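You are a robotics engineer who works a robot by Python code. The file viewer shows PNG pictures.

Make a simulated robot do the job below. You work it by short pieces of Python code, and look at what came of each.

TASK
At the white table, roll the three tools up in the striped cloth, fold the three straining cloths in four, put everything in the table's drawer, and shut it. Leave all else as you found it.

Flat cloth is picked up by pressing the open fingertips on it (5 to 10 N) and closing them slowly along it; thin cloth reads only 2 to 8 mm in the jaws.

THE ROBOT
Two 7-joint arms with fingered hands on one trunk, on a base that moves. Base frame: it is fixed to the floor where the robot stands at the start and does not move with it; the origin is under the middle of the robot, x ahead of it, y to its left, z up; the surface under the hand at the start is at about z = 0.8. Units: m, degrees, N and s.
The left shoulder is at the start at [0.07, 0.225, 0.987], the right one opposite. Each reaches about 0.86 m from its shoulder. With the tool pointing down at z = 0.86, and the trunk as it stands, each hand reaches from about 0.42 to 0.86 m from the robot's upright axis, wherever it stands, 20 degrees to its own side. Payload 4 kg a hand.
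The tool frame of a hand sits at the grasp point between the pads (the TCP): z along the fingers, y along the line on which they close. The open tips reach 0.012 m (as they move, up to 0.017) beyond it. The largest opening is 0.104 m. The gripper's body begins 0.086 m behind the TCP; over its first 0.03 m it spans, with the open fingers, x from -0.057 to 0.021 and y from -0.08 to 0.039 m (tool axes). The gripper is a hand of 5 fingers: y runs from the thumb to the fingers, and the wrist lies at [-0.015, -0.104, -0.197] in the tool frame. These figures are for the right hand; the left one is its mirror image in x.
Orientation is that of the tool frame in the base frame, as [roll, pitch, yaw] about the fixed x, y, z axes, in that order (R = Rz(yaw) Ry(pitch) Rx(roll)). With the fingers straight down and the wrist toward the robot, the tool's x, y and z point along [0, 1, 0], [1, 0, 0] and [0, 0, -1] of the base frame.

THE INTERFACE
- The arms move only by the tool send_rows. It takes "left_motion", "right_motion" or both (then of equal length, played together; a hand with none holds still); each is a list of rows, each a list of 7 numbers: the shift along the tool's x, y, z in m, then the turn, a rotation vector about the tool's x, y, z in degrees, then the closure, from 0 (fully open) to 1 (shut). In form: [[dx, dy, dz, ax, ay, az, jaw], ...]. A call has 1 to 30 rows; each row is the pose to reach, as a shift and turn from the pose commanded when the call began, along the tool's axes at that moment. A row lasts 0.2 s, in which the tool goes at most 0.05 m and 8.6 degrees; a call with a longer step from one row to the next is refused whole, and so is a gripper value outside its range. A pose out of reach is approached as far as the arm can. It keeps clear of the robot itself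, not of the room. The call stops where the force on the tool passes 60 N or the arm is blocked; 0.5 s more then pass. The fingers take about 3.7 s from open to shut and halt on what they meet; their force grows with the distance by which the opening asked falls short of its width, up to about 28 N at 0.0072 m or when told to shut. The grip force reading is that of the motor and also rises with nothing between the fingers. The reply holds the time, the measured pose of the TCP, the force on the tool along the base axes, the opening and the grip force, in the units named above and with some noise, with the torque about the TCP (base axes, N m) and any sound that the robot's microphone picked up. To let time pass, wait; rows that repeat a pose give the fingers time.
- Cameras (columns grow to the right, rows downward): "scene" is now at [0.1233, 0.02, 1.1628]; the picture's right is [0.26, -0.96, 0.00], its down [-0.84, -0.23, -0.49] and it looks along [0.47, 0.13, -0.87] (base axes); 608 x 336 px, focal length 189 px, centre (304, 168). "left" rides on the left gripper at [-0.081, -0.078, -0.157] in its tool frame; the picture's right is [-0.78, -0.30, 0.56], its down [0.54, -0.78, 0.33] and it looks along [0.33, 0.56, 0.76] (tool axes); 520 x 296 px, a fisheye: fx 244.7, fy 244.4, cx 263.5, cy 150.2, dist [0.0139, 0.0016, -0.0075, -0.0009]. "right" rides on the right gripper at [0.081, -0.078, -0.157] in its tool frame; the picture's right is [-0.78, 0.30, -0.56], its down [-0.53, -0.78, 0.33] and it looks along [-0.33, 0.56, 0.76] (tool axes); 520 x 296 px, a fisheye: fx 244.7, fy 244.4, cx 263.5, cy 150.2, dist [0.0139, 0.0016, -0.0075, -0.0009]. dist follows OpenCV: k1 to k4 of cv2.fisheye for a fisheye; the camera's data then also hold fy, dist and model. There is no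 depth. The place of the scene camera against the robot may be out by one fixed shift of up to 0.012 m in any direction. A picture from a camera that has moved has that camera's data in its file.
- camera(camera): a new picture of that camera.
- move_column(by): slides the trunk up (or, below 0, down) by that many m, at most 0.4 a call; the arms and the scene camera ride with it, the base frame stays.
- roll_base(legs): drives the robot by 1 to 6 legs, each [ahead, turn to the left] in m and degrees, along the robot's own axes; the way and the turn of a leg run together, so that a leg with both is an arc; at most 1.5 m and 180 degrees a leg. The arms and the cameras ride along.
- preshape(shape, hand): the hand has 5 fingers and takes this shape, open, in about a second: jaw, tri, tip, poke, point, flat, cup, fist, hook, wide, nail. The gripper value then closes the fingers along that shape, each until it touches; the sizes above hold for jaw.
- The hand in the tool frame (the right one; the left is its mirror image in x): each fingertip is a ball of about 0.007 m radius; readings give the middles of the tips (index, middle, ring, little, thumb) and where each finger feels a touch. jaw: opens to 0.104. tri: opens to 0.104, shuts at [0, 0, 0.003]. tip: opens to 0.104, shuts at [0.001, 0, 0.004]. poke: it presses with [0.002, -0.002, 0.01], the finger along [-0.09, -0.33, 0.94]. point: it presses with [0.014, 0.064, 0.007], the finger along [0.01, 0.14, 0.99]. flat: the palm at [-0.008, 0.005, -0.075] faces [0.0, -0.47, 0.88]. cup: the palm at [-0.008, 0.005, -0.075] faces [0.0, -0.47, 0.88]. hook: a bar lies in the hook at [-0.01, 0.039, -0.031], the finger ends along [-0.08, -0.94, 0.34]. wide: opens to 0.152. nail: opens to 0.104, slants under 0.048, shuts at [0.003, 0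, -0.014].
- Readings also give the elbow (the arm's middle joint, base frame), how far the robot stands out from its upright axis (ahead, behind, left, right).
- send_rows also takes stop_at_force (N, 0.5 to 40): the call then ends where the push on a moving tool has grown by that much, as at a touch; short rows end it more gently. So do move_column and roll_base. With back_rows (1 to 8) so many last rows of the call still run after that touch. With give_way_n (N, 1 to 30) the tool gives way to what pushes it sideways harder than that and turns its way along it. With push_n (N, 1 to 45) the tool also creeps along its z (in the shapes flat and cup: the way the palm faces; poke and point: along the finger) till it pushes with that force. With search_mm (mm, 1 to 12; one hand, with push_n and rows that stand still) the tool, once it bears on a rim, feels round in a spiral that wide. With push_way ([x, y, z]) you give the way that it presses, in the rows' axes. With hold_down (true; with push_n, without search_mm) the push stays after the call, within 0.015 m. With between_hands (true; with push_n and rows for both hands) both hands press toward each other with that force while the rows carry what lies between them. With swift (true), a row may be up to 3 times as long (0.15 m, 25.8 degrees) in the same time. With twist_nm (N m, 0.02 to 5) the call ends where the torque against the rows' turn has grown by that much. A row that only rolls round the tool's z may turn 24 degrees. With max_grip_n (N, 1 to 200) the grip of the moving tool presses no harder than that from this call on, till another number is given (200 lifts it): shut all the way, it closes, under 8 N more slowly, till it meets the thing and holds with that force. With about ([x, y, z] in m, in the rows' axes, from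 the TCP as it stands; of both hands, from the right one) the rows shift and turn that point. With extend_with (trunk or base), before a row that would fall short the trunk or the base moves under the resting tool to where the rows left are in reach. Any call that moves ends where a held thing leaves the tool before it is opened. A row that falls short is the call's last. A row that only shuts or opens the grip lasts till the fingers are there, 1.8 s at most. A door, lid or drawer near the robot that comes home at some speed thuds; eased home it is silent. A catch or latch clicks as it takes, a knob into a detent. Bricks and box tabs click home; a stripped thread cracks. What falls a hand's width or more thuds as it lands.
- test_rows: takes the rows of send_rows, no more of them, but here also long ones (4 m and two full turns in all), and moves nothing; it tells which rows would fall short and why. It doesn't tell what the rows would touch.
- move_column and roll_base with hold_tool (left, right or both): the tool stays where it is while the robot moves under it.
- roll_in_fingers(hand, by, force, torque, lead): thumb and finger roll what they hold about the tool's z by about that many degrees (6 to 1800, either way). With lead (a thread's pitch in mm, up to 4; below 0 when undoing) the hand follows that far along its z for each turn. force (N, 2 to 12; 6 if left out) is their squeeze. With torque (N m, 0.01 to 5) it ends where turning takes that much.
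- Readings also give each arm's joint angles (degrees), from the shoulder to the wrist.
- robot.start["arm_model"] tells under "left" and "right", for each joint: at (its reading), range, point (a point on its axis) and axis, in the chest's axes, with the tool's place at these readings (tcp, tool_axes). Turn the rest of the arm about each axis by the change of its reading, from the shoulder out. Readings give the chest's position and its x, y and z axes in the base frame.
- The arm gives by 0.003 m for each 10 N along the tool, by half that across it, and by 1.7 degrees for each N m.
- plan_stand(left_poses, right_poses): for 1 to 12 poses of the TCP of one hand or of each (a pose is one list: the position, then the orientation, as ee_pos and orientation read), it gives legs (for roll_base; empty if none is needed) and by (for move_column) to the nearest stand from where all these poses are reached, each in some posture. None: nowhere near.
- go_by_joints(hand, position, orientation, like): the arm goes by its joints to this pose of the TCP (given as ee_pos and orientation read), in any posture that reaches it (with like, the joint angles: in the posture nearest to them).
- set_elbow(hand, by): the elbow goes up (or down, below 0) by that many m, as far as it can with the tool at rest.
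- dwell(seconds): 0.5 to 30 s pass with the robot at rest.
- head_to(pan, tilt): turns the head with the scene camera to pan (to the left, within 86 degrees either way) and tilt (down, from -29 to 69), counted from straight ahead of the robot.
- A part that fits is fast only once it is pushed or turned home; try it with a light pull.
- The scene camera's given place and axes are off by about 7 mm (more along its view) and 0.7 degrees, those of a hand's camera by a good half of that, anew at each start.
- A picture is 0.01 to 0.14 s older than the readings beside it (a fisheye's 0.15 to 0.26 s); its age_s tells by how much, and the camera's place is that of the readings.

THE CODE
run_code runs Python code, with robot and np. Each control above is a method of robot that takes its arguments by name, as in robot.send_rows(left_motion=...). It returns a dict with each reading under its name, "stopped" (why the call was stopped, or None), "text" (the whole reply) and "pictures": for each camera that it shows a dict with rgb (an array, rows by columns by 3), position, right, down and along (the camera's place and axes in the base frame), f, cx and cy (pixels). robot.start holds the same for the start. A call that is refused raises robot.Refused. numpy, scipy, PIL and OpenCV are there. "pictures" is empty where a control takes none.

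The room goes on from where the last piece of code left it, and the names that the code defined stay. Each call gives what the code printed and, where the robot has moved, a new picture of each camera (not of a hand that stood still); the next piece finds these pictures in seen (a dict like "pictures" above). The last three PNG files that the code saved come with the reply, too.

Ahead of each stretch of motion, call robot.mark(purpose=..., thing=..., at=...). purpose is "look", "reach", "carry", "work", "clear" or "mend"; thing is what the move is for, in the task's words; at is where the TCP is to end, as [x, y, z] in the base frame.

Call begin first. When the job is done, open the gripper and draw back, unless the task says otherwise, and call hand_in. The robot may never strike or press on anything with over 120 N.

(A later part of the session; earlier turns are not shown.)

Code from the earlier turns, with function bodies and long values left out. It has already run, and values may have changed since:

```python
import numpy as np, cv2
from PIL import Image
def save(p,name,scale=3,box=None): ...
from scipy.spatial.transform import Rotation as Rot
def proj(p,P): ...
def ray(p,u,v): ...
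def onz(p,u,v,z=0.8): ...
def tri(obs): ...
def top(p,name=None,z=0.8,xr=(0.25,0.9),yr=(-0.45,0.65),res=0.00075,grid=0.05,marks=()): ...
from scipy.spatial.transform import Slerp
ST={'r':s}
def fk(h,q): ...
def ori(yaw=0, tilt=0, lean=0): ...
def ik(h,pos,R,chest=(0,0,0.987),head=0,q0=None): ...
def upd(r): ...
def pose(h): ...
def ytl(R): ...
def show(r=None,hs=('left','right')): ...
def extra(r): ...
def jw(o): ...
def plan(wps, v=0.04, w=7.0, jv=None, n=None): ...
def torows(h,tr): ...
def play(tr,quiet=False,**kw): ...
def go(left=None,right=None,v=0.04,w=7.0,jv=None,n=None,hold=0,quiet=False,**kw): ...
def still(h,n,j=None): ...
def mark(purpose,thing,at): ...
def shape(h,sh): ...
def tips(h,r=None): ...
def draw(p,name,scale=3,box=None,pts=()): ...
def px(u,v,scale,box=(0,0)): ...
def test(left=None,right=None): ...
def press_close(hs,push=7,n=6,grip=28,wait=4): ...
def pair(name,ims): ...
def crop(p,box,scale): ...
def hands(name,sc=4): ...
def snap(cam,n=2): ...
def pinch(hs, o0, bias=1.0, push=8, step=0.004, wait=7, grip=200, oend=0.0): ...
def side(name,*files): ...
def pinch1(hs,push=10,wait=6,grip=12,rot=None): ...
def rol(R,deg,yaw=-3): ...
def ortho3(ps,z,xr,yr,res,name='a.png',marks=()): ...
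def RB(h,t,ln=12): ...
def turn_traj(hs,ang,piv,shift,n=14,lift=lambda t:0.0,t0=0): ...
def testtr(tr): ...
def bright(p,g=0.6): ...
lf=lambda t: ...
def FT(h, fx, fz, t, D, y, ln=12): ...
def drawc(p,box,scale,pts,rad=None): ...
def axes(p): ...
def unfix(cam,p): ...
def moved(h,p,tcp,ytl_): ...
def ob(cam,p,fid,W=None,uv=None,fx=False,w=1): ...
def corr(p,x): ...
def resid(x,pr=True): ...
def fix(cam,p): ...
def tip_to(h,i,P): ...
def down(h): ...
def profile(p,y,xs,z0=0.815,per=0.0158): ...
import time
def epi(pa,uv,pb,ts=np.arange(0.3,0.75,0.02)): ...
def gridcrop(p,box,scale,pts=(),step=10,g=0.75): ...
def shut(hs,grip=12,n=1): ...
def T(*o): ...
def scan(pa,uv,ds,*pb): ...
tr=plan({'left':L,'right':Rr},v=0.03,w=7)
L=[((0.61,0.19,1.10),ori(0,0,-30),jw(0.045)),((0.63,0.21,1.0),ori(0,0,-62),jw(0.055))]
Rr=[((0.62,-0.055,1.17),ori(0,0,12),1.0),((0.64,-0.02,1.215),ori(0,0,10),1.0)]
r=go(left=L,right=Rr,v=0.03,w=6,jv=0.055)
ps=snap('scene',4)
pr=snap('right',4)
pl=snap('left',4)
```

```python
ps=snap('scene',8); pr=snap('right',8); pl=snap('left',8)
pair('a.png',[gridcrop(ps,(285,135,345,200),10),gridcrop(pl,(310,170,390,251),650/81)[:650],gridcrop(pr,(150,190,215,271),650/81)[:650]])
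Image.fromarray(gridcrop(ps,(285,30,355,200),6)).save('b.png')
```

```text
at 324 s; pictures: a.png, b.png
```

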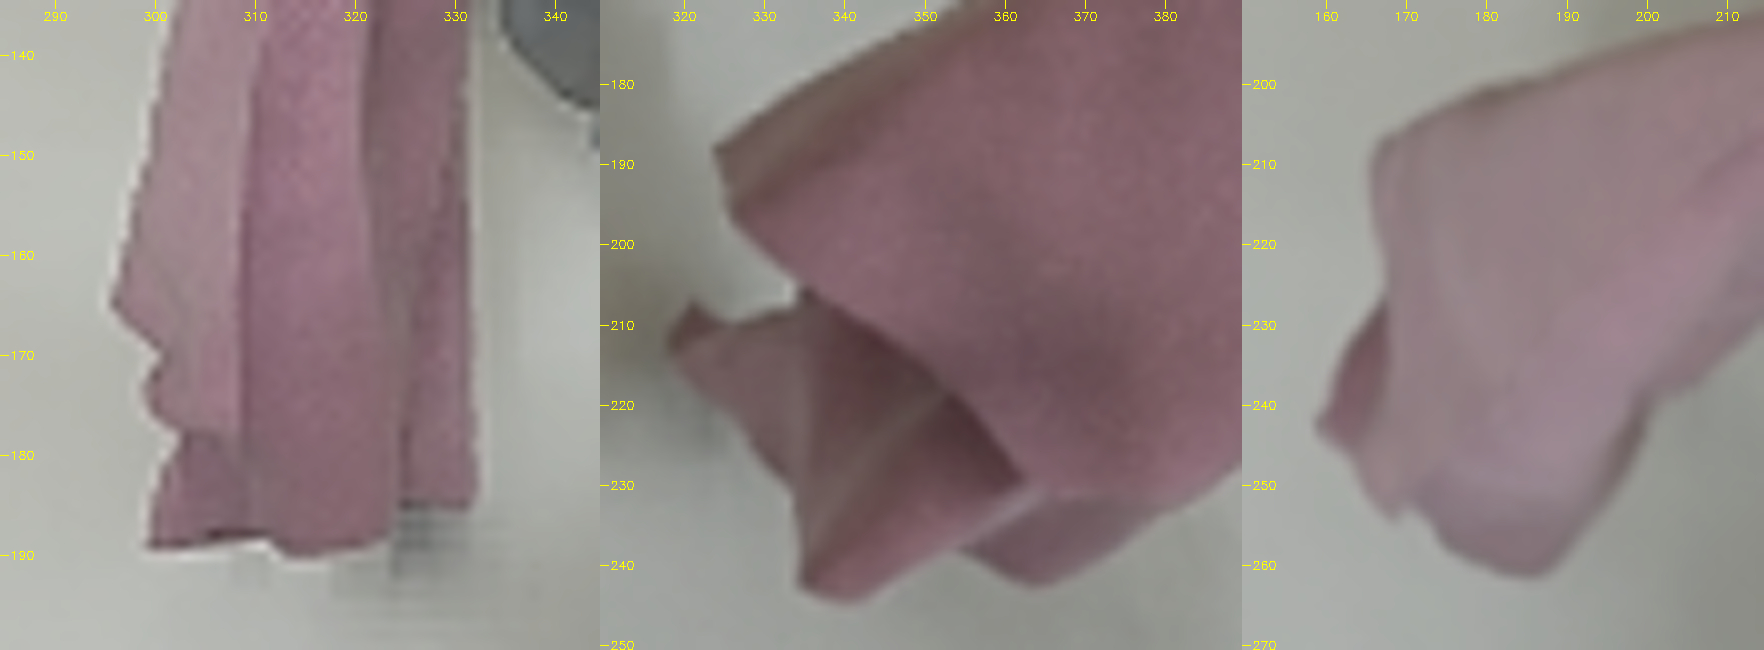

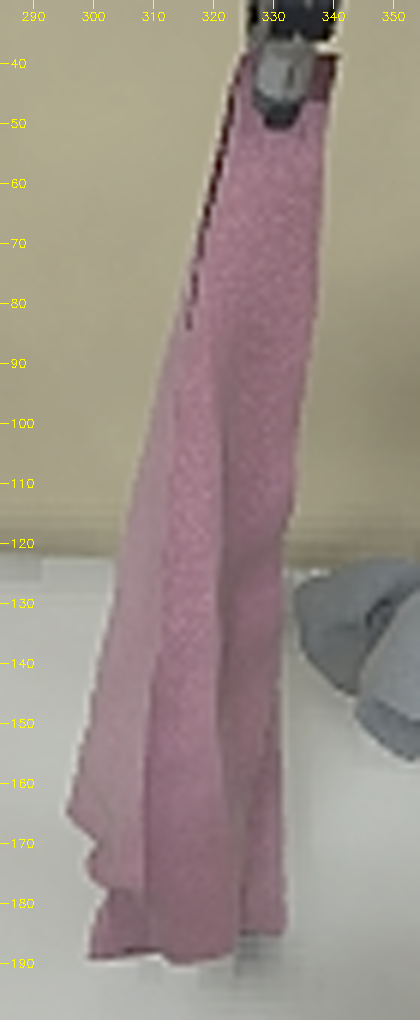

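```python
G=pose('right')[0]+pose('right')[1].apply([0,0,0.0043]); print('grip',G)
S=[(295.3,164.8),(300.5,170),(298.7,174),(302.5,177.5),(308.5,178),(299,189.3),(311,188.5),(315,190.3),(323,188.5),(324,185.3),(332,185.3)]
Lp=[(323.5,188),(325.5,196.5),(335,205),(352,218),(362.5,230),(320.8,207),(317.7,212.5),(333,231),(334,242.5),(341,244.5),(364,242.5)]
for l in Lp:
    out=[]
    for s in S:
        X,e=tri([(pl,*l),(ps,*s)])
        if e[0]<0.004: out.append((s,X.round(3).tolist(),round(e[0],4),round(float(np.linalg.norm(X-G)),3),proj(pr,X).round().tolist()))
    print(l)
    for o in out: print('    ',o)
```

```text
grip [ 0.64  -0.019  1.21 ]
(323.5, 188)
(325.5, 196.5)
     ((295.3, 164.8), [0.662, 0.051, 0.908], 0.0009, 0.312, [168.0, 206.0])
(335, 205)
     ((295.3, 164.8), [0.644, 0.05, 0.92], 0.0026, 0.298, [164.0, 213.0])
     ((300.5, 170), [0.647, 0.035, 0.903], 0.0017, 0.312, [172.0, 217.0])
(352, 218)
     ((300.5, 170), [0.617, 0.034, 0.926], 0.0033, 0.29, [166.0, 229.0])
     ((298.7, 174), [0.613, 0.037, 0.923], 0.0026, 0.294, [164.0, 231.0])
     ((308.5, 178), [0.62, 0.01, 0.902], 0.0028, 0.311, [178.0, 235.0])
     ((332, 185.3), [0.638, -0.06, 0.849], 0.0003, 0.364, [208.0, 243.0])
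(362.5, 230)
     ((298.7, 174), [0.594, 0.037, 0.936], 0.0031, 0.284, [160.0, 240.0])
     ((302.5, 177.5), [0.594, 0.027, 0.926], 0.0009, 0.292, [165.0, 243.0])
     ((308.5, 178), [0.598, 0.012, 0.917], 0.0034, 0.298, [173.0, 245.0])
     ((323, 188.5), [0.601, -0.031, 0.88], 0.002, 0.333, [192.0, 253.0])
     ((324, 185.3), [0.604, -0.032, 0.884], 0.0026, 0.329, [193.0, 252.0])
(320.8, 207)
     ((300.5, 170), [0.661, 0.038, 0.881], 0.0035, 0.335, [173.0, 212.0])
     ((298.7, 174), [0.656, 0.041, 0.878], 0.0031, 0.338, [170.0, 214.0])
     ((308.5, 178), [0.668, 0.011, 0.849], 0.0034, 0.364, [184.0, 218.0])
     ((332, 185.3), [0.703, -0.071, 0.773], 0.0006, 0.445, [215.0, 224.0])
(317.7, 212.5)
     ((298.7, 174), [0.654, 0.042, 0.873], 0.0019, 0.343, [169.0, 215.0])
     ((302.5, 177.5), [0.657, 0.03, 0.858], 0.0008, 0.356, [174.0, 217.0])
     ((308.5, 178), [0.666, 0.013, 0.844], 0.0021, 0.369, [183.0, 219.0])
     ((324, 185.3), [0.686, -0.041, 0.789], 0.0009, 0.425, [203.0, 224.0])
(333, 231)
     ((311, 188.5), [0.622, 0.003, 0.849], 0.0002, 0.363, [179.0, 238.0])
     ((315, 190.3), [0.625, -0.009, 0.837], 0.0001, 0.374, [184.0, 240.0])
(334, 242.5)
     ((299, 189.3), [0.598, 0.037, 0.873], 0.0001, 0.345, [160.0, 241.0])
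(341, 244.5)
     ((299, 189.3), [0.589, 0.036, 0.884], 0.0001, 0.335, [159.0, 244.0])
(364, 242.5)
     ((311, 188.5), [0.579, 0.004, 0.901], 0.0008, 0.316, [173.0, 256.0])
     ((315, 190.3), [0.58, -0.007, 0.893], 0.0009, 0.324, [178.0, 258.0])
at 324 s; pictures: none, as the robot has not moved
```

```python
def iktrack(h,pos,R,n=5):
    q=np.array(ST['r'][h+'_joint angles'],float); p0,Ra=pose(h); sl=Slerp([0,1],Rot.concatenate([Ra,R]))
    ch=ST['r']['chest position']
    for f in np.arange(1,n+1)/n:
        q,e1,e2,pts=ik(h,p0+(np.array(pos)-p0)*f,sl(f),chest=ch,q0=q)
    return q.round(),round(e1,1),round(e2,1),pts[3].round(2)
for pos in [(0.68,-0.02,1.245),(0.72,-0.02,1.245)]:
  for yaw in (20,45,70):
    for ln in (-45,-60,-80):
      print(pos,yaw,ln,*iktrack('right',pos,ori(yaw,0,ln)))
```

```text
(0.68, -0.02, 1.245) 20 -45 [ 134.    2.  -95.   70.   76. -100.   24.] 0.0 0.0 [ 0.43 -0.21  1.32]
(0.68, -0.02, 1.245) 20 -60 [ 137.   -2. -101.   73.   71. -102.   21.] 0.0 0.0 [ 0.42 -0.19  1.32]
(0.68, -0.02, 1.245) 20 -80 [ 139.   -7. -110.   79.   64. -103.   18.] 0.0 0.0 [ 0.41 -0.17  1.33]
(0.68, -0.02, 1.245) 45 -45 [131.  14. -87.  85.  77. -87.  10.] 0.0 0.0 [ 0.43 -0.29  1.3 ]
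(0.68, -0.02, 1.245) 45 -60 [135.  13. -94.  92.  68. -86.  12.] 0.0 0.0 [ 0.42 -0.28  1.32]
(0.68, -0.02, 1.245) 45 -80 [ 139.    9. -104.  101.   55.  -87.   16.] 0.0 0.0 [ 0.41 -0.26  1.33]
(0.68, -0.02, 1.245) 70 -45 [124.  24. -78.  91.  83. -75. -12.] 0.0 0.0 [ 0.44 -0.34  1.26]
(0.68, -0.02, 1.245) 70 -60 [128.  27. -85. 102.  70. -69.  -6.] 0.0 0.0 [ 0.43 -0.36  1.28]
(0.68, -0.02, 1.245) 70 -80 [133.  27. -97. 114.  48. -66.   5.] 0.0 0.0 [ 0.41 -0.36  1.29]
(0.72, -0.02, 1.245) 20 -45 [132.  -1. -96.  60.  75. -96.  18.] 0.0 0.0 [ 0.44 -0.2   1.31]
(0.72, -0.02, 1.245) 20 -60 [ 134.   -5. -103.   64.   69.  -97.   16.] 0.0 0.0 [ 0.43 -0.18  1.31]
(0.72, -0.02, 1.245) 20 -80 [ 136.   -9. -113.   70.   62.  -98.   14.] 0.0 0.0 [ 0.42 -0.16  1.31]
(0.72, -0.02, 1.245) 45 -45 [129.  12. -88.  77.  75. -83.   5.] 0.0 0.0 [ 0.44 -0.27  1.29]
(0.72, -0.02, 1.245) 45 -60 [132.  11. -95.  85.  66. -82.   8.] 0.0 0.0 [ 0.43 -0.27  1.31]
(0.72, -0.02, 1.245) 45 -80 [ 137.    8. -106.   94.   53.  -82.   13.] 0.0 0.0 [ 0.42 -0.25  1.32]
(0.72, -0.02, 1.245) 70 -45 [122.  22. -79.  83.  82. -72. -18.] 0.0 0.0 [ 0.45 -0.33  1.26]
(0.72, -0.02, 1.245) 70 -60 [126.  25. -87.  95.  70. -65. -11.] 0.0 0.0 [ 0.44 -0.35  1.27]
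(0.72, -0.02, 1.245) 70 -80 [131.  26. -99. 107.  47. -60.   2.] 0.0 0.0 [ 0.42 -0.35  1.29]
at 324 s; pictures: none, as the robot has not moved
```

```python
mark('work','pink straining cloth',(0.69,-0.02,1.245))
tr=plan({'right':[((0.69,-0.02,1.245),ori(30,0,-68),1.0)]},v=0.03,w=8)
testtr(tr)
r=play(tr)
time.sleep(3)
ps=snap('scene',6); pr=snap('right',6); pl=snap('left',6)
Image.fromarray(gridcrop(ps,(270,0,380,200),5)).save('b.png'); save(bright(pl,0.75),'l.png',2.5); save(bright(pr,0.75),'r.png',2.5)
```

```text
every row is in reach
t 327.2 stopped None
  right [0.6902, -0.02, 1.2452] ytl [ 29.9   0.1 -68.1] F [-3.0, 0.0, -1.7] open 0.0 grip 12.2 q [137, 2, -102, 83, 66, -95, 17]
   > right joints allow a turn about the tool's z of: [60.0, -70.0]
at 331 s; pictures: scene, right, b.png, l.png, r.png
```

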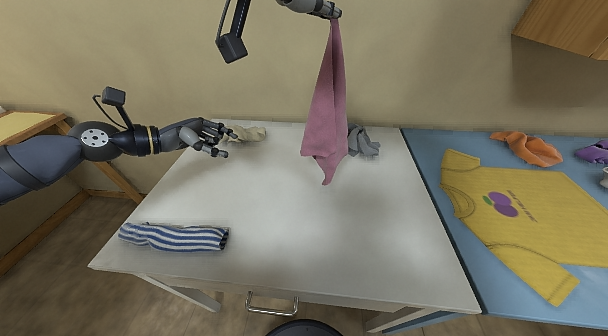

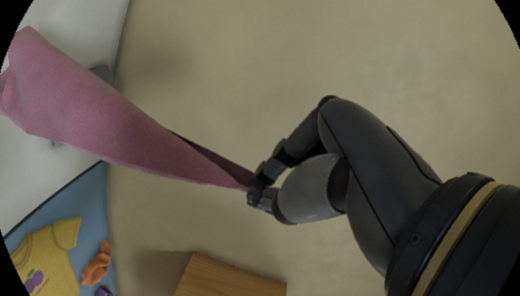

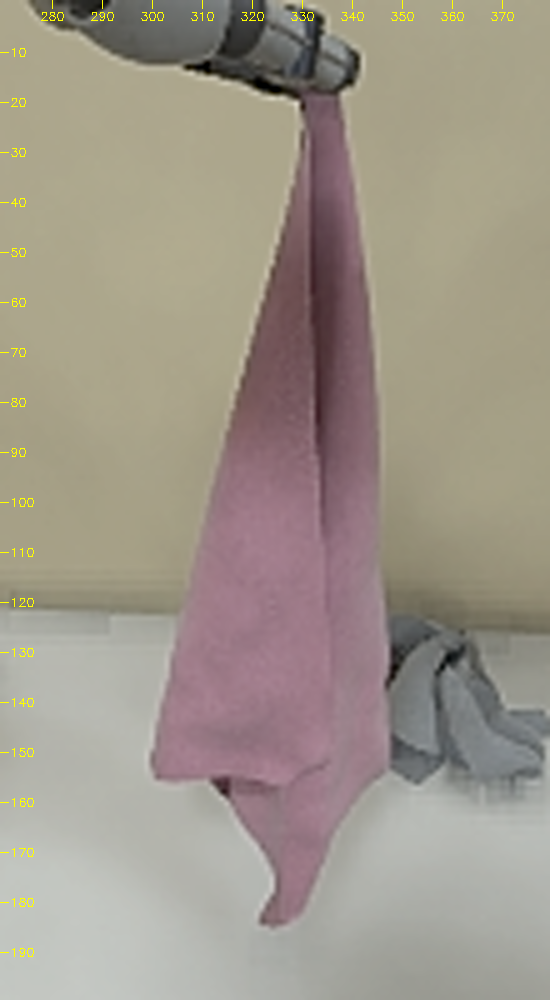

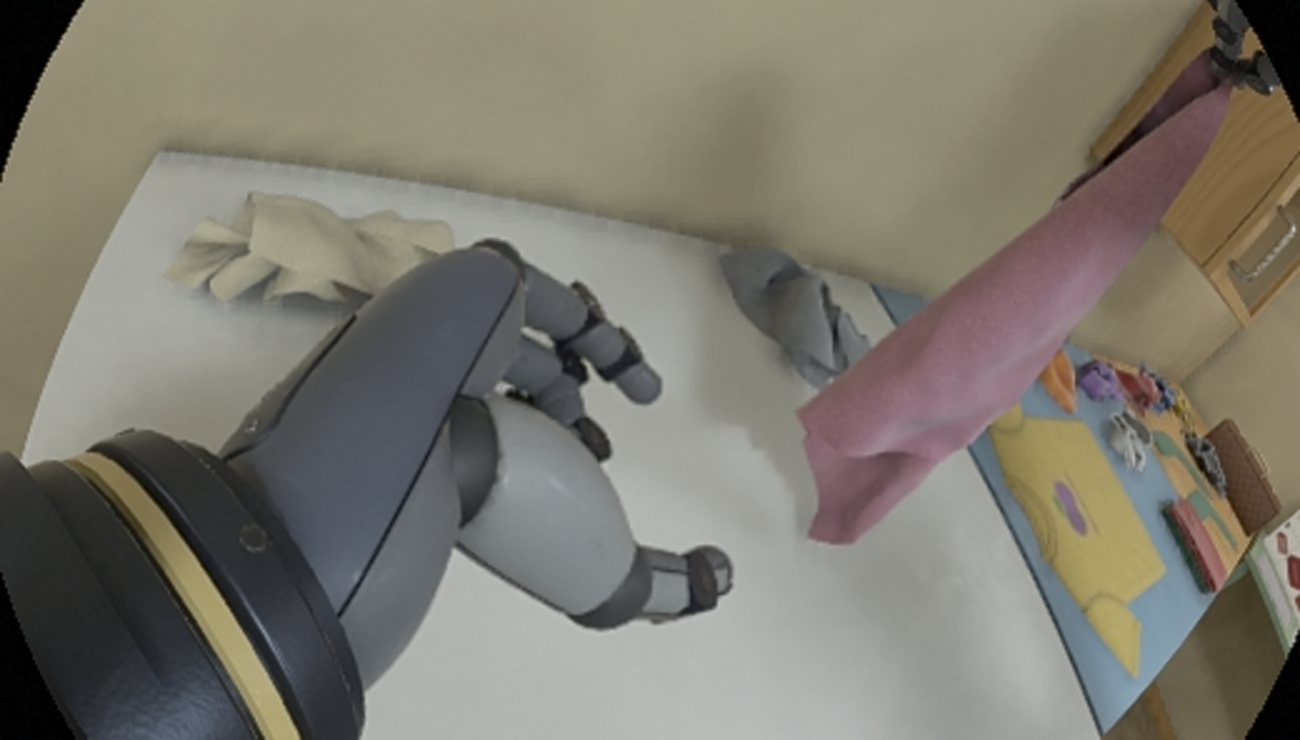

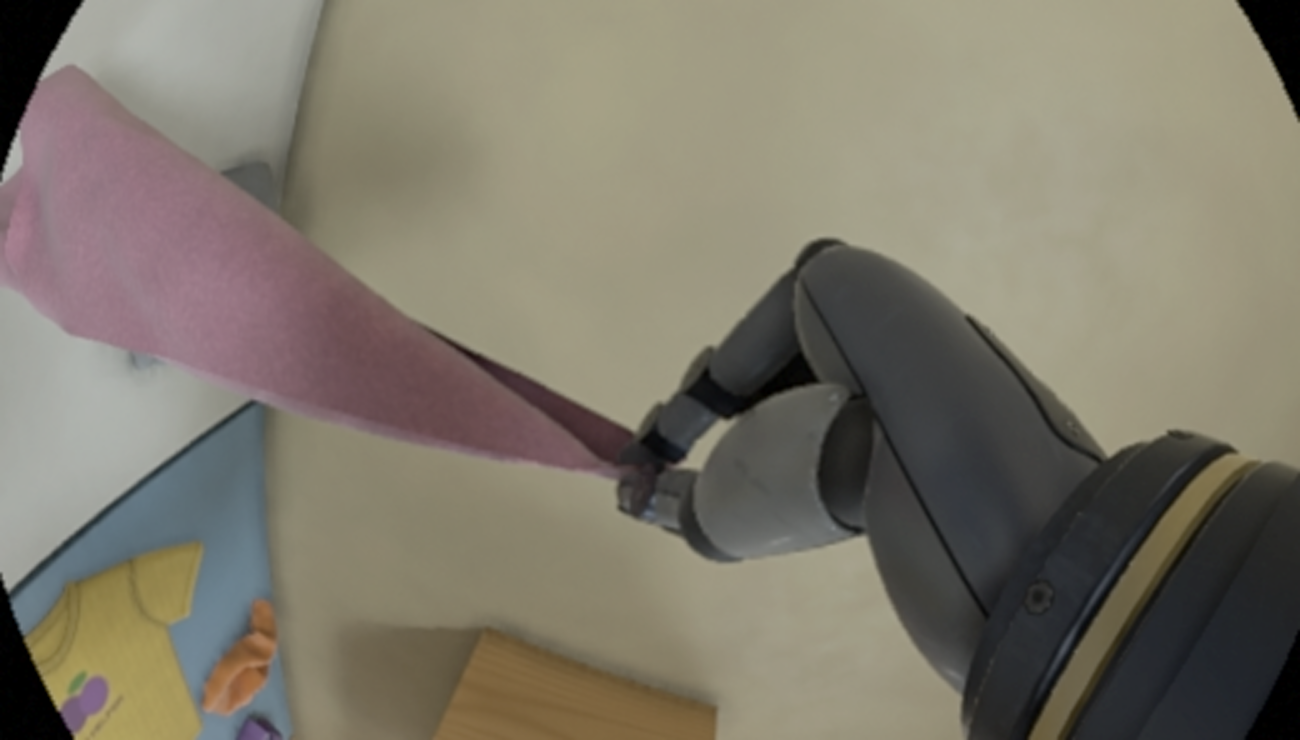

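```python
ps=snap('scene',10); pr=snap('right',10); pl=snap('left',10)
def enh(p,box,scale,pts=(),step=10):
    im=p['rgb'][box[1]:box[3],box[0]:box[2]].astype(float)
    lo,hi=np.percentile(im,2),np.percentile(im,98)
    q=dict(p); q['rgb']=np.clip((p['rgb'].astype(float)-lo)/(hi-lo)*255,0,255).astype(np.uint8)
    return gridcrop(q,box,scale,pts,step,g=0.9)
pair('a.png',[enh(ps,(290,115,360,195),10),enh(pl,(305,130,405,230),8)])
```

```text
at 331 s; pictures: a.png
```

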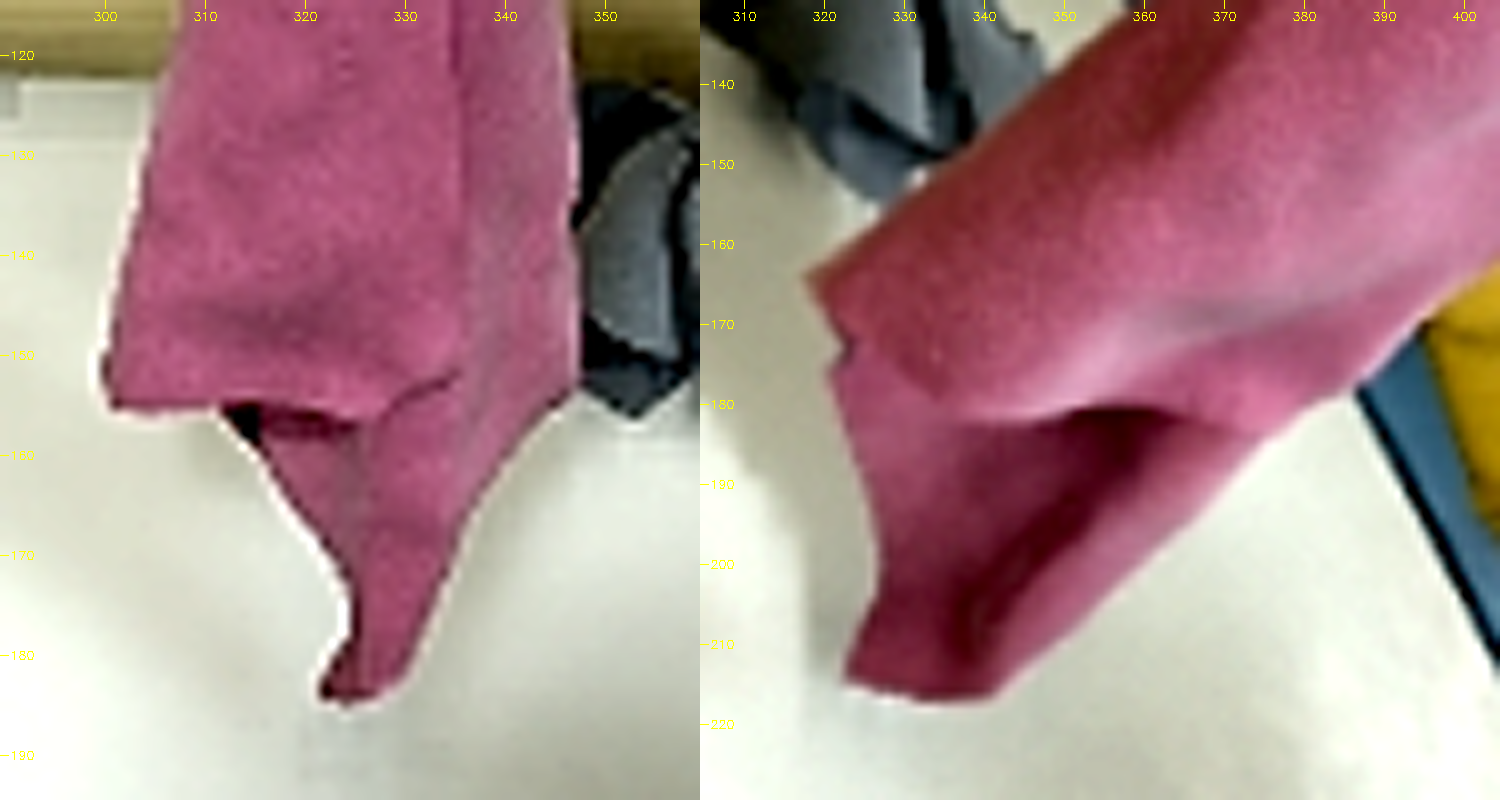

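```python
G=pose('right')[0]+pose('right')[1].apply([0,0,0.0043]); print('grip',G)
def match(pa,A_,pb,B_,thr=0.004,pc=None):
    for l in A_:
        print(l)
        for s in B_:
            X,e=tri([(pa,*l),(pb,*s)])
            if e[0]<thr: print('    ',s,X.round(3).tolist(),round(e[0],4),'d',round(float(np.linalg.norm(X-G)),3),proj(pc,X).round().tolist() if pc else '')
def matchline(pa,A_,pb,poly,pc=None,thr=0.002):
    poly=np.array(poly,float); pts=np.concatenate([np.linspace(poly[i],poly[i+1],20) for i in range(len(poly)-1)])
    for l in A_:
        es=[tri([(pa,*l),(pb,*s)]) for s in pts]; e=np.array([x[1][0] for x in es])
        print(l)
        for i in range(len(e)):
            if e[i]<thr and e[i]==e[max(0,i-8):i+9].min():
                X=es[i][0]; print('    ',pts[i].round(1),X.round(3).tolist(),round(e[i],4),'d',round(float(np.linalg.norm(X-G)),3),proj(pc,X).round().tolist() if pc else '')
matchline(ps,[(299.7,151),(300.5,155.3),(310,155.3),(316,154.8),(322,155.5),(326,156.3),(330,154),(335,151.7),(335.8,145),(335.7,130),(334.5,110),(322,184),(347.5,153)],pl,
 [(317.7,164),(323,172),(336,181),(345,181.7),(355,180.3),(365,181.7),(375,184),(386,178),(395,170),(410,155),(430,133)],pr)
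match(pl,[(322.5,214.5),(341,216.5),(320.5,176)],ps,[(322,184),(329,183),(311,155.5),(316,160)],pc=pr)
Image.fromarray(enh(pr,(0,15,120,160),7)).save('b.png')
```

```text
grip [ 0.692 -0.023  1.244]
(299.7, 151)
     [318.8 165.7] [0.715, 0.042, 0.915] 0.0001 d 0.336 [32.0, 25.0]
     [363.9 181.6] [0.647, 0.037, 0.971] 0.0 d 0.282 [5.0, 44.0]
(300.5, 155.3)
     [332.6 178.6] [0.683, 0.038, 0.925] 0.0 d 0.325 [15.0, 33.0]
     [340.7 181.4] [0.671, 0.037, 0.936] 0.0 d 0.314 [11.0, 37.0]
(310, 155.3)
     [321.3 169.5] [0.725, 0.01, 0.89] 0.0 d 0.357 [28.0, 45.0]
     [352.9 180.6] [0.67, 0.01, 0.938] 0.0001 d 0.309 [9.0, 60.0]
(316, 154.8)
     [318.  164.4] [0.75, -0.01, 0.871] 0.0001 d 0.377 [34.0, 54.0]
     [372.4 183.4] [0.651, -0.007, 0.956] 0.0 d 0.291 [3.0, 82.0]
(322, 155.5)
     [317.7 164. ] [0.765, -0.031, 0.855] 0.0013 d 0.396 [36.0, 63.0]
     [376.2 183.4] [0.653, -0.023, 0.953] 0.0002 d 0.293 [3.0, 95.0]
(326, 156.3)
     [317.7 164. ] [0.774, -0.046, 0.843] 0.0018 d 0.41 [37.0, 69.0]
     [376.7 183.1] [0.656, -0.034, 0.948] 0.0001 d 0.298 [5.0, 102.0]
(330, 154)
     [383.1 179.6] [0.657, -0.044, 0.956] 0.0 d 0.29 [8.0, 112.0]
(335, 151.7)
     [388.4 175.9] [0.66, -0.057, 0.962] 0.0002 d 0.285 [14.0, 123.0]
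(335.8, 145)
     [397.4 167.6] [0.661, -0.057, 0.984] 0.0 d 0.263 [22.0, 128.0]
(335.7, 130)
     [415.3 149.2] [0.662, -0.052, 1.03] 0.0004 d 0.218 [44.0, 138.0]
(334.5, 110)
(322, 184)
(347.5, 153)
     [390.7 173.8] [0.671, -0.094, 0.95] 0.0002 d 0.302 [20.0, 142.0]
(322.5, 214.5)
     (322, 184) [0.673, -0.032, 0.809] 0.0019 d 0.435 [-17.0, 73.0]
(341, 216.5)
     (322, 184) [0.644, -0.031, 0.848] 0.0021 d 0.398 [-25.0, 83.0]
     (329, 183) [0.654, -0.051, 0.836] 0.0034 d 0.411 [-22.0, 93.0]
(320.5, 176)
     (316, 160) [0.728, -0.01, 0.866] 0.0013 d 0.38 [22.0, 56.0]
at 331 s; pictures: b.png
```

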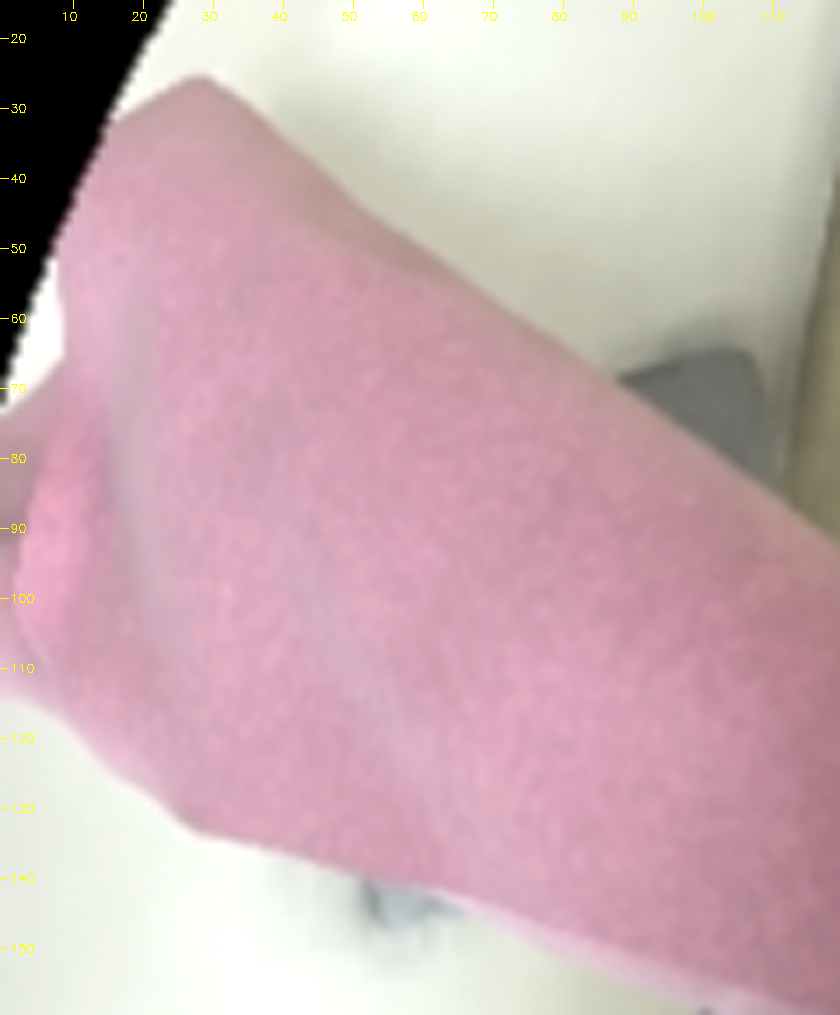

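```python
def iktrack2(h,pos,e0,e1_,n=8):
    q=np.array(ST['r'][h+'_joint angles'],float); p0,Ra=pose(h); ch=ST['r']['chest position']; worst=0
    for f in np.arange(1,n+1)/n:
        q,e1,e2,pts=ik(h,p0+(np.array(pos)-p0)*f,ori(*(np.array(e0)+(np.array(e1_)-e0)*f)),chest=ch,q0=q); worst=max(worst,e1,e2)
    return q.round(),round(worst,1),pts[3].round(2)
for pos in [(0.62,0.0,1.255),(0.68,0.02,1.255)]:
  for yaw in (130,160,190):
    for ln in (-45,-68):
      print(pos,yaw,ln,*iktrack2('right',pos,(30,0,-68),(yaw,0,ln)))
```

```text
(0.62, 0.0, 1.255) 130 -45 [111.  28. -61.  81. 125. -77. -77.] 0.0 [ 0.47 -0.36  1.2 ]
(0.62, 0.0, 1.255) 130 -68 [105.  40. -62. 100. 123. -52. -87.] 0.0 [ 0.44 -0.42  1.16]
(0.62, 0.0, 1.255) 160 -45 [ 108.   16.  -56.   57.  137. -102. -105.] 0.0 [ 0.49 -0.3   1.2 ]
(0.62, 0.0, 1.255) 160 -68 [  97.   27.  -51.   75.  142.  -82. -117.] 0.0 [ 0.49 -0.36  1.14]
(0.62, 0.0, 1.255) 190 -45 [ 118.   12.  -82.   42.  163. -114. -136.] 14.4 [ 0.48 -0.27  1.24]
(0.62, 0.0, 1.255) 190 -68 [ 107.   12.  -66.   40.  163. -114. -141.] 2.6 [ 0.5  -0.27  1.19]
(0.68, 0.02, 1.255) 130 -45 [110.  19. -62.  64. 123. -81. -86.] 0.0 [ 0.48 -0.32  1.21]
(0.68, 0.02, 1.255) 130 -68 [103.  32. -62.  86. 122. -56. -95.] 0.0 [ 0.47 -0.38  1.16]
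(0.68, 0.02, 1.255) 160 -45 [ 114.    1.  -57.   22.  131. -113. -121.] 0.0 [ 0.49 -0.21  1.23]
(0.68, 0.02, 1.255) 160 -68 [ 100.   17.  -52.   55.  139.  -89. -125.] 0.0 [ 0.5  -0.31  1.15]
(0.68, 0.02, 1.255) 190 -45 [ 118.    5.  -89.   28.  163. -114. -144.] 28.0 [ 0.48 -0.23  1.24]
(0.68, 0.02, 1.255) 190 -68 [ 109.    5.  -72.   25.  163. -114. -148.] 16.8 [ 0.5  -0.24  1.2 ]
at 331 s; pictures: none, as the robot has not moved
```

```python
mark('reach','pink straining cloth',(0.68,0.0,0.98))
tr=plan({'right':[((0.64,-0.01,1.255),ori(160,0,-66),1.0)],'left':[((0.735,0.13,1.0),ori(-35,0,-64),jw(0.05))]},v=0.03,w=8)
testtr(tr)
r=play(tr)
time.sleep(3)
ps=snap('scene',6); pr=snap('right',6); pl=snap('left',6)
Image.fromarray(gridcrop(ps,(250,0,380,210),5)).save('b.png'); save(bright(pl,0.75),'l.png',2.5); save(bright(pr,0.75),'r.png',2.5)
```

```text
every row is in reach
t 335.2 stopped None
  right [0.6402, -0.01, 1.2547] ytl [159.9  -0.  -65.9] F [0.4, 0.8, -0.3] open 0.0 grip 12.2 q [100, 26, -55, 68, 144, -86, -120]
  left [0.7346, 0.1291, 1.0002] ytl [-34.9   0.  -63.8] F [1.0, 2.8, 1.7] open 0.0508 grip 0.0 q [80, 39, -71, 60, 142, -70, -2]
   > left joints allow a turn about the tool's z of: [50.0, -100.0]
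   > right joints allow a turn about the tool's z of: [150.0, -80.0]
at 337 s; pictures: scene, right, left, b.png, l.png, r.png
```

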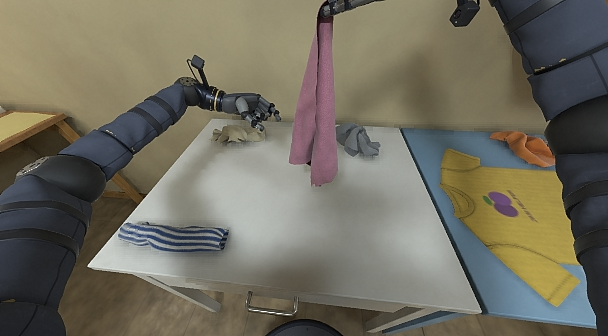

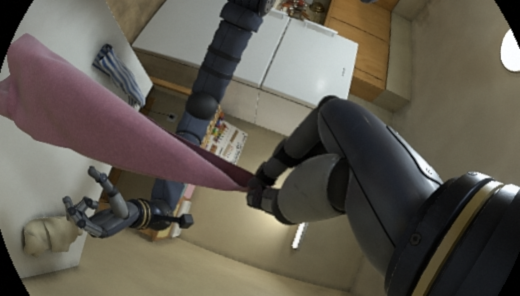

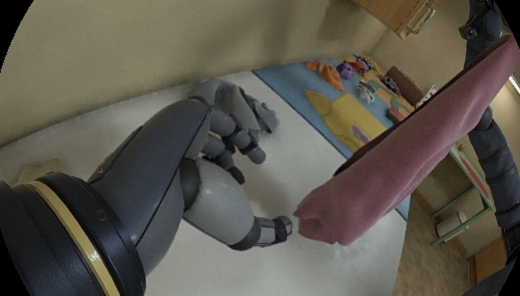

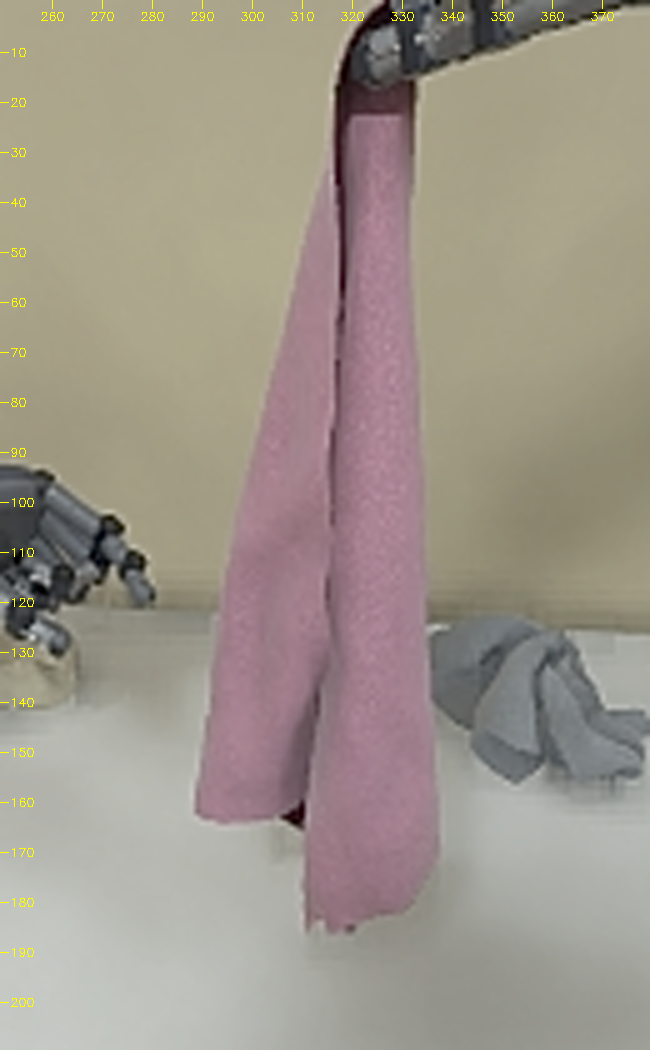

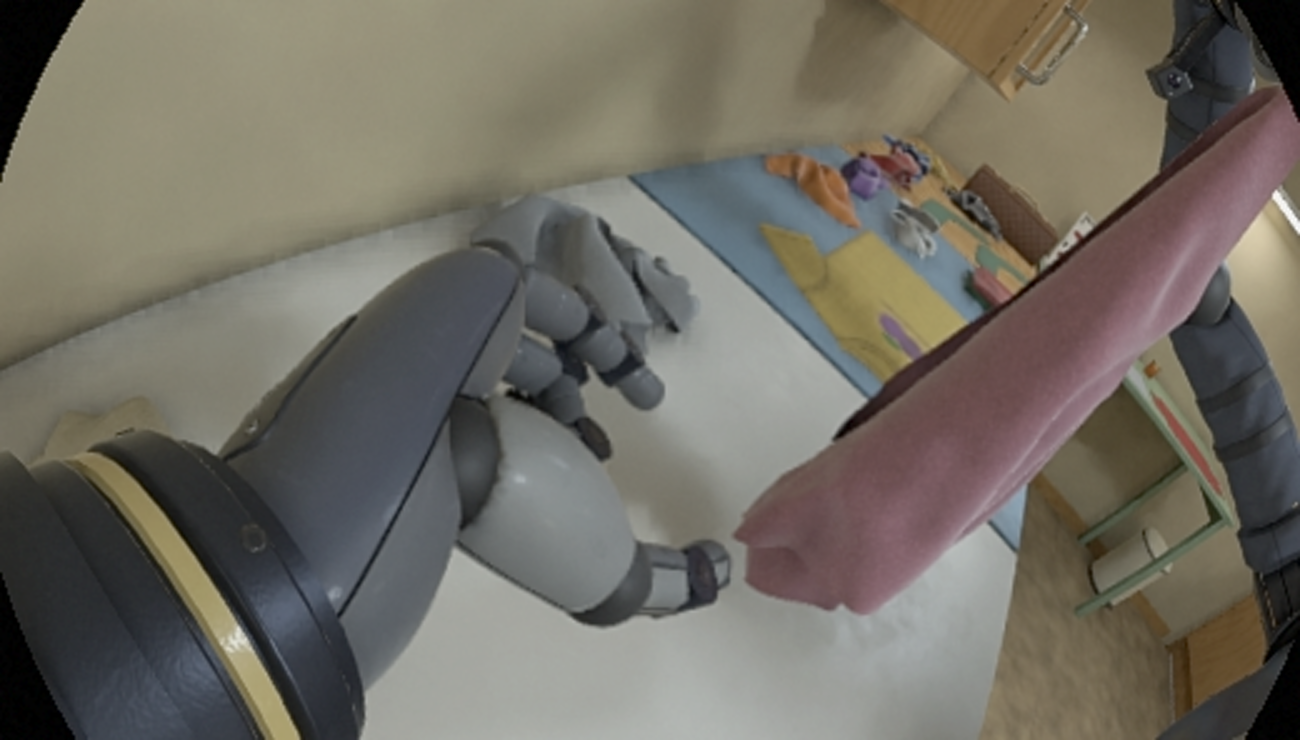

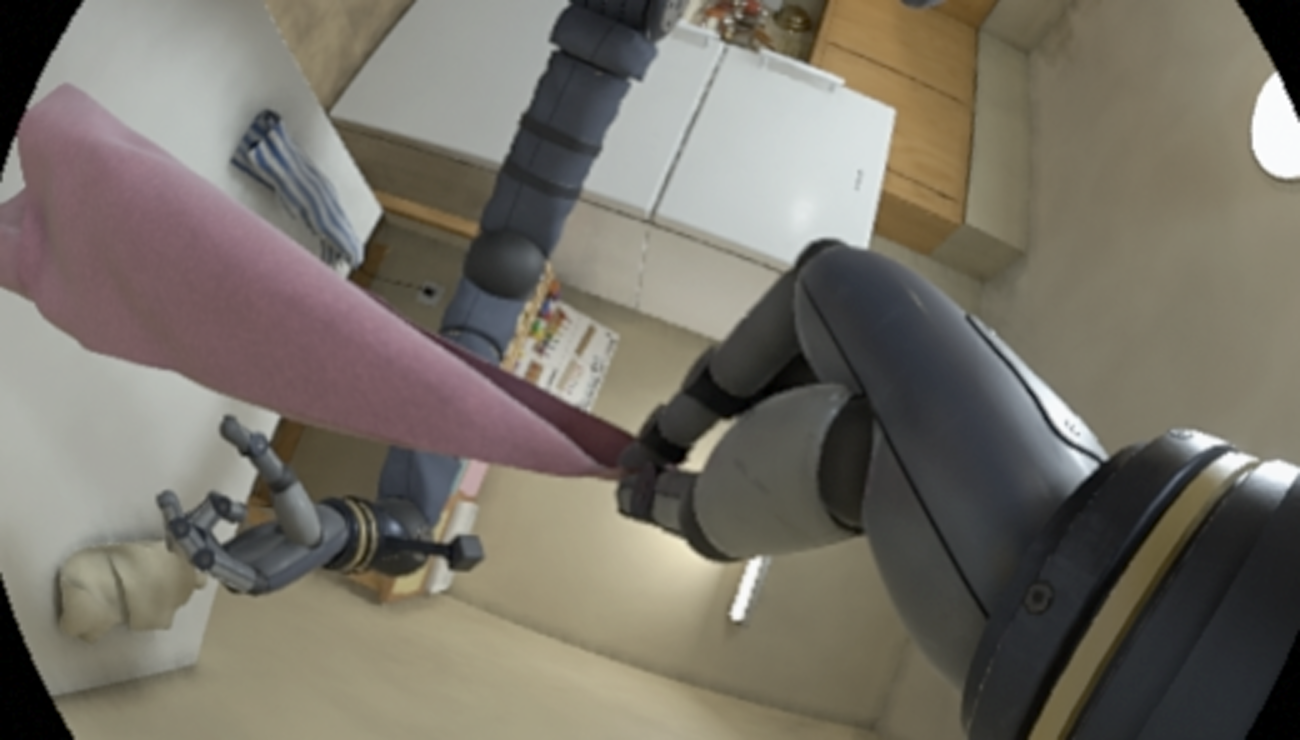

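```python
ps=snap('scene',8); pr=snap('right',10); pl=snap('left',10)
G=pose('right')[0]+pose('right')[1].apply([0,0,0.0043]); print('grip',G)
pair('a.png',[enh(pl,(285,100,425,255),5.2)[:800],enh(pr,(0,70,120,184),7.02)[:800]])
matchline(pl,[(334,175),(345,163),(355,153),(380,135),(410,113),(294,215),(298,203),(310,192),(325,185)],pr,[(0,113),(12,120),(22,131),(34,140),(60,147),(90,158),(130,171),(200,187)],ps)
```

```text
grip [ 0.642 -0.006  1.253]
(334, 175)
     [ 12. 120.] [0.684, -0.014, 0.958] 0.0002 d 0.298 [319.0, 147.0]
     [ 12. 120.] [0.684, -0.014, 0.958] 0.0002 d 0.298 [319.0, 147.0]
     [ 43.6 142.6] [0.691, 0.031, 0.987] 0.0 d 0.273 [303.0, 136.0]
(345, 163)
     [  4.4 115.6] [0.682, -0.036, 0.971] 0.0 d 0.286 [327.0, 144.0]
     [ 16.2 124.6] [0.684, -0.019, 0.98] 0.0 d 0.276 [321.0, 140.0]
     [ 39.5 141.5] [0.689, 0.013, 0.999] 0.0001 d 0.259 [309.0, 133.0]
(355, 153)
     [  1.3 113.7] [0.68, -0.051, 0.986] 0.0 d 0.273 [333.0, 140.0]
     [ 17.8 126.4] [0.684, -0.028, 0.997] 0.0 d 0.26 [325.0, 135.0]
     [ 38.1 141.1] [0.688, 0.0, 1.011] 0.0001 d 0.247 [314.0, 130.0]
(380, 135)
     [ 54.5 145.5] [0.681, -0.006, 1.047] 0.0001 d 0.209 [317.0, 119.0]
(410, 113)
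     [ 83.7 155.7] [0.675, -0.006, 1.091] 0.0 d 0.165 [318.0, 103.0]
(294, 215)
     [ 50.4 144.4] [0.695, 0.083, 0.948] 0.0 d 0.322 [285.0, 146.0]
(298, 203)
     [  0. 113.] [0.689, 0.003, 0.889] 0.0007 d 0.367 [312.0, 163.0]
     [ 21.5 130.4] [0.695, 0.036, 0.921] 0.0 d 0.339 [301.0, 154.0]
     [ 35.4 140.4] [0.698, 0.056, 0.94] 0.0002 d 0.324 [295.0, 148.0]
(310, 192)
     [  0. 113.] [0.688, -0.009, 0.911] 0.001 d 0.346 [316.0, 158.0]
     [ 29.6 136.7] [0.695, 0.035, 0.948] 0.0 d 0.313 [301.0, 147.0]
(325, 185)
     [ 12. 120.] [0.684, -0.003, 0.943] 0.0011 d 0.313 [315.0, 151.0]
     [ 12. 120.] [0.684, -0.003, 0.943] 0.0011 d 0.313 [315.0, 151.0]
     [ 46.3 143.3] [0.691, 0.045, 0.978] 0.0001 d 0.284 [298.0, 139.0]
at 337 s; pictures: a.png
```

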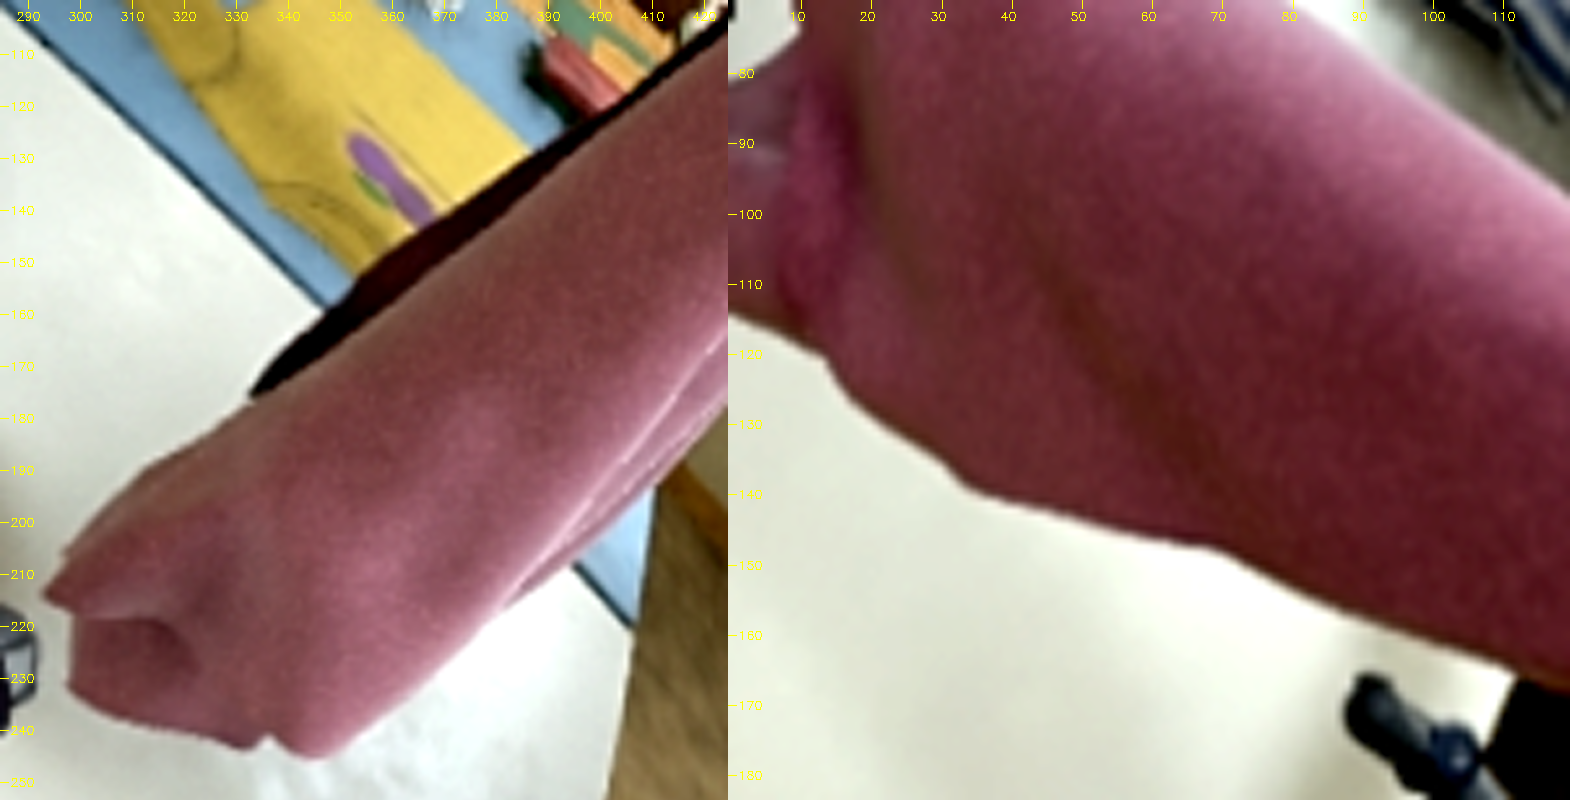

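```python
Rg=ori(-44,0,-64)
pl0,pr0=pl,pr
mark('reach','pink straining cloth',(0.69,-0.024,0.981))
tr=plan({'left':[((0.722,0.012,1.003),Rg,jw(0.036))]},v=0.025,w=6,jv=0.055)
testtr(tr)
r=play(tr)
ps=snap('scene',4); pr=snap('right',10); pl=snap('left',10)
print(tips('left')[[0,4]])
pair('a.png',[enh(pl,(230,100,420,270),4.71)[:800],enh(pr,(0,70,120,184),7.02)[:800]])
```

```text
every row is in reach
t 338.1 stopped None
  left [0.7209, 0.0116, 1.0031] ytl [-44.4   0.  -64.1] F [0.7, 2.8, 3.3] open 0.0376 grip 0.1 q [81, 25, -72, 56, 141, -70, -1]
   > left joints allow a turn about the tool's z of: [40.0, -90.0]
[[ 0.736 -0.009  1.002]
 [ 0.699  0.028  1.002]]
at 339 s; pictures: scene, left, a.png
```

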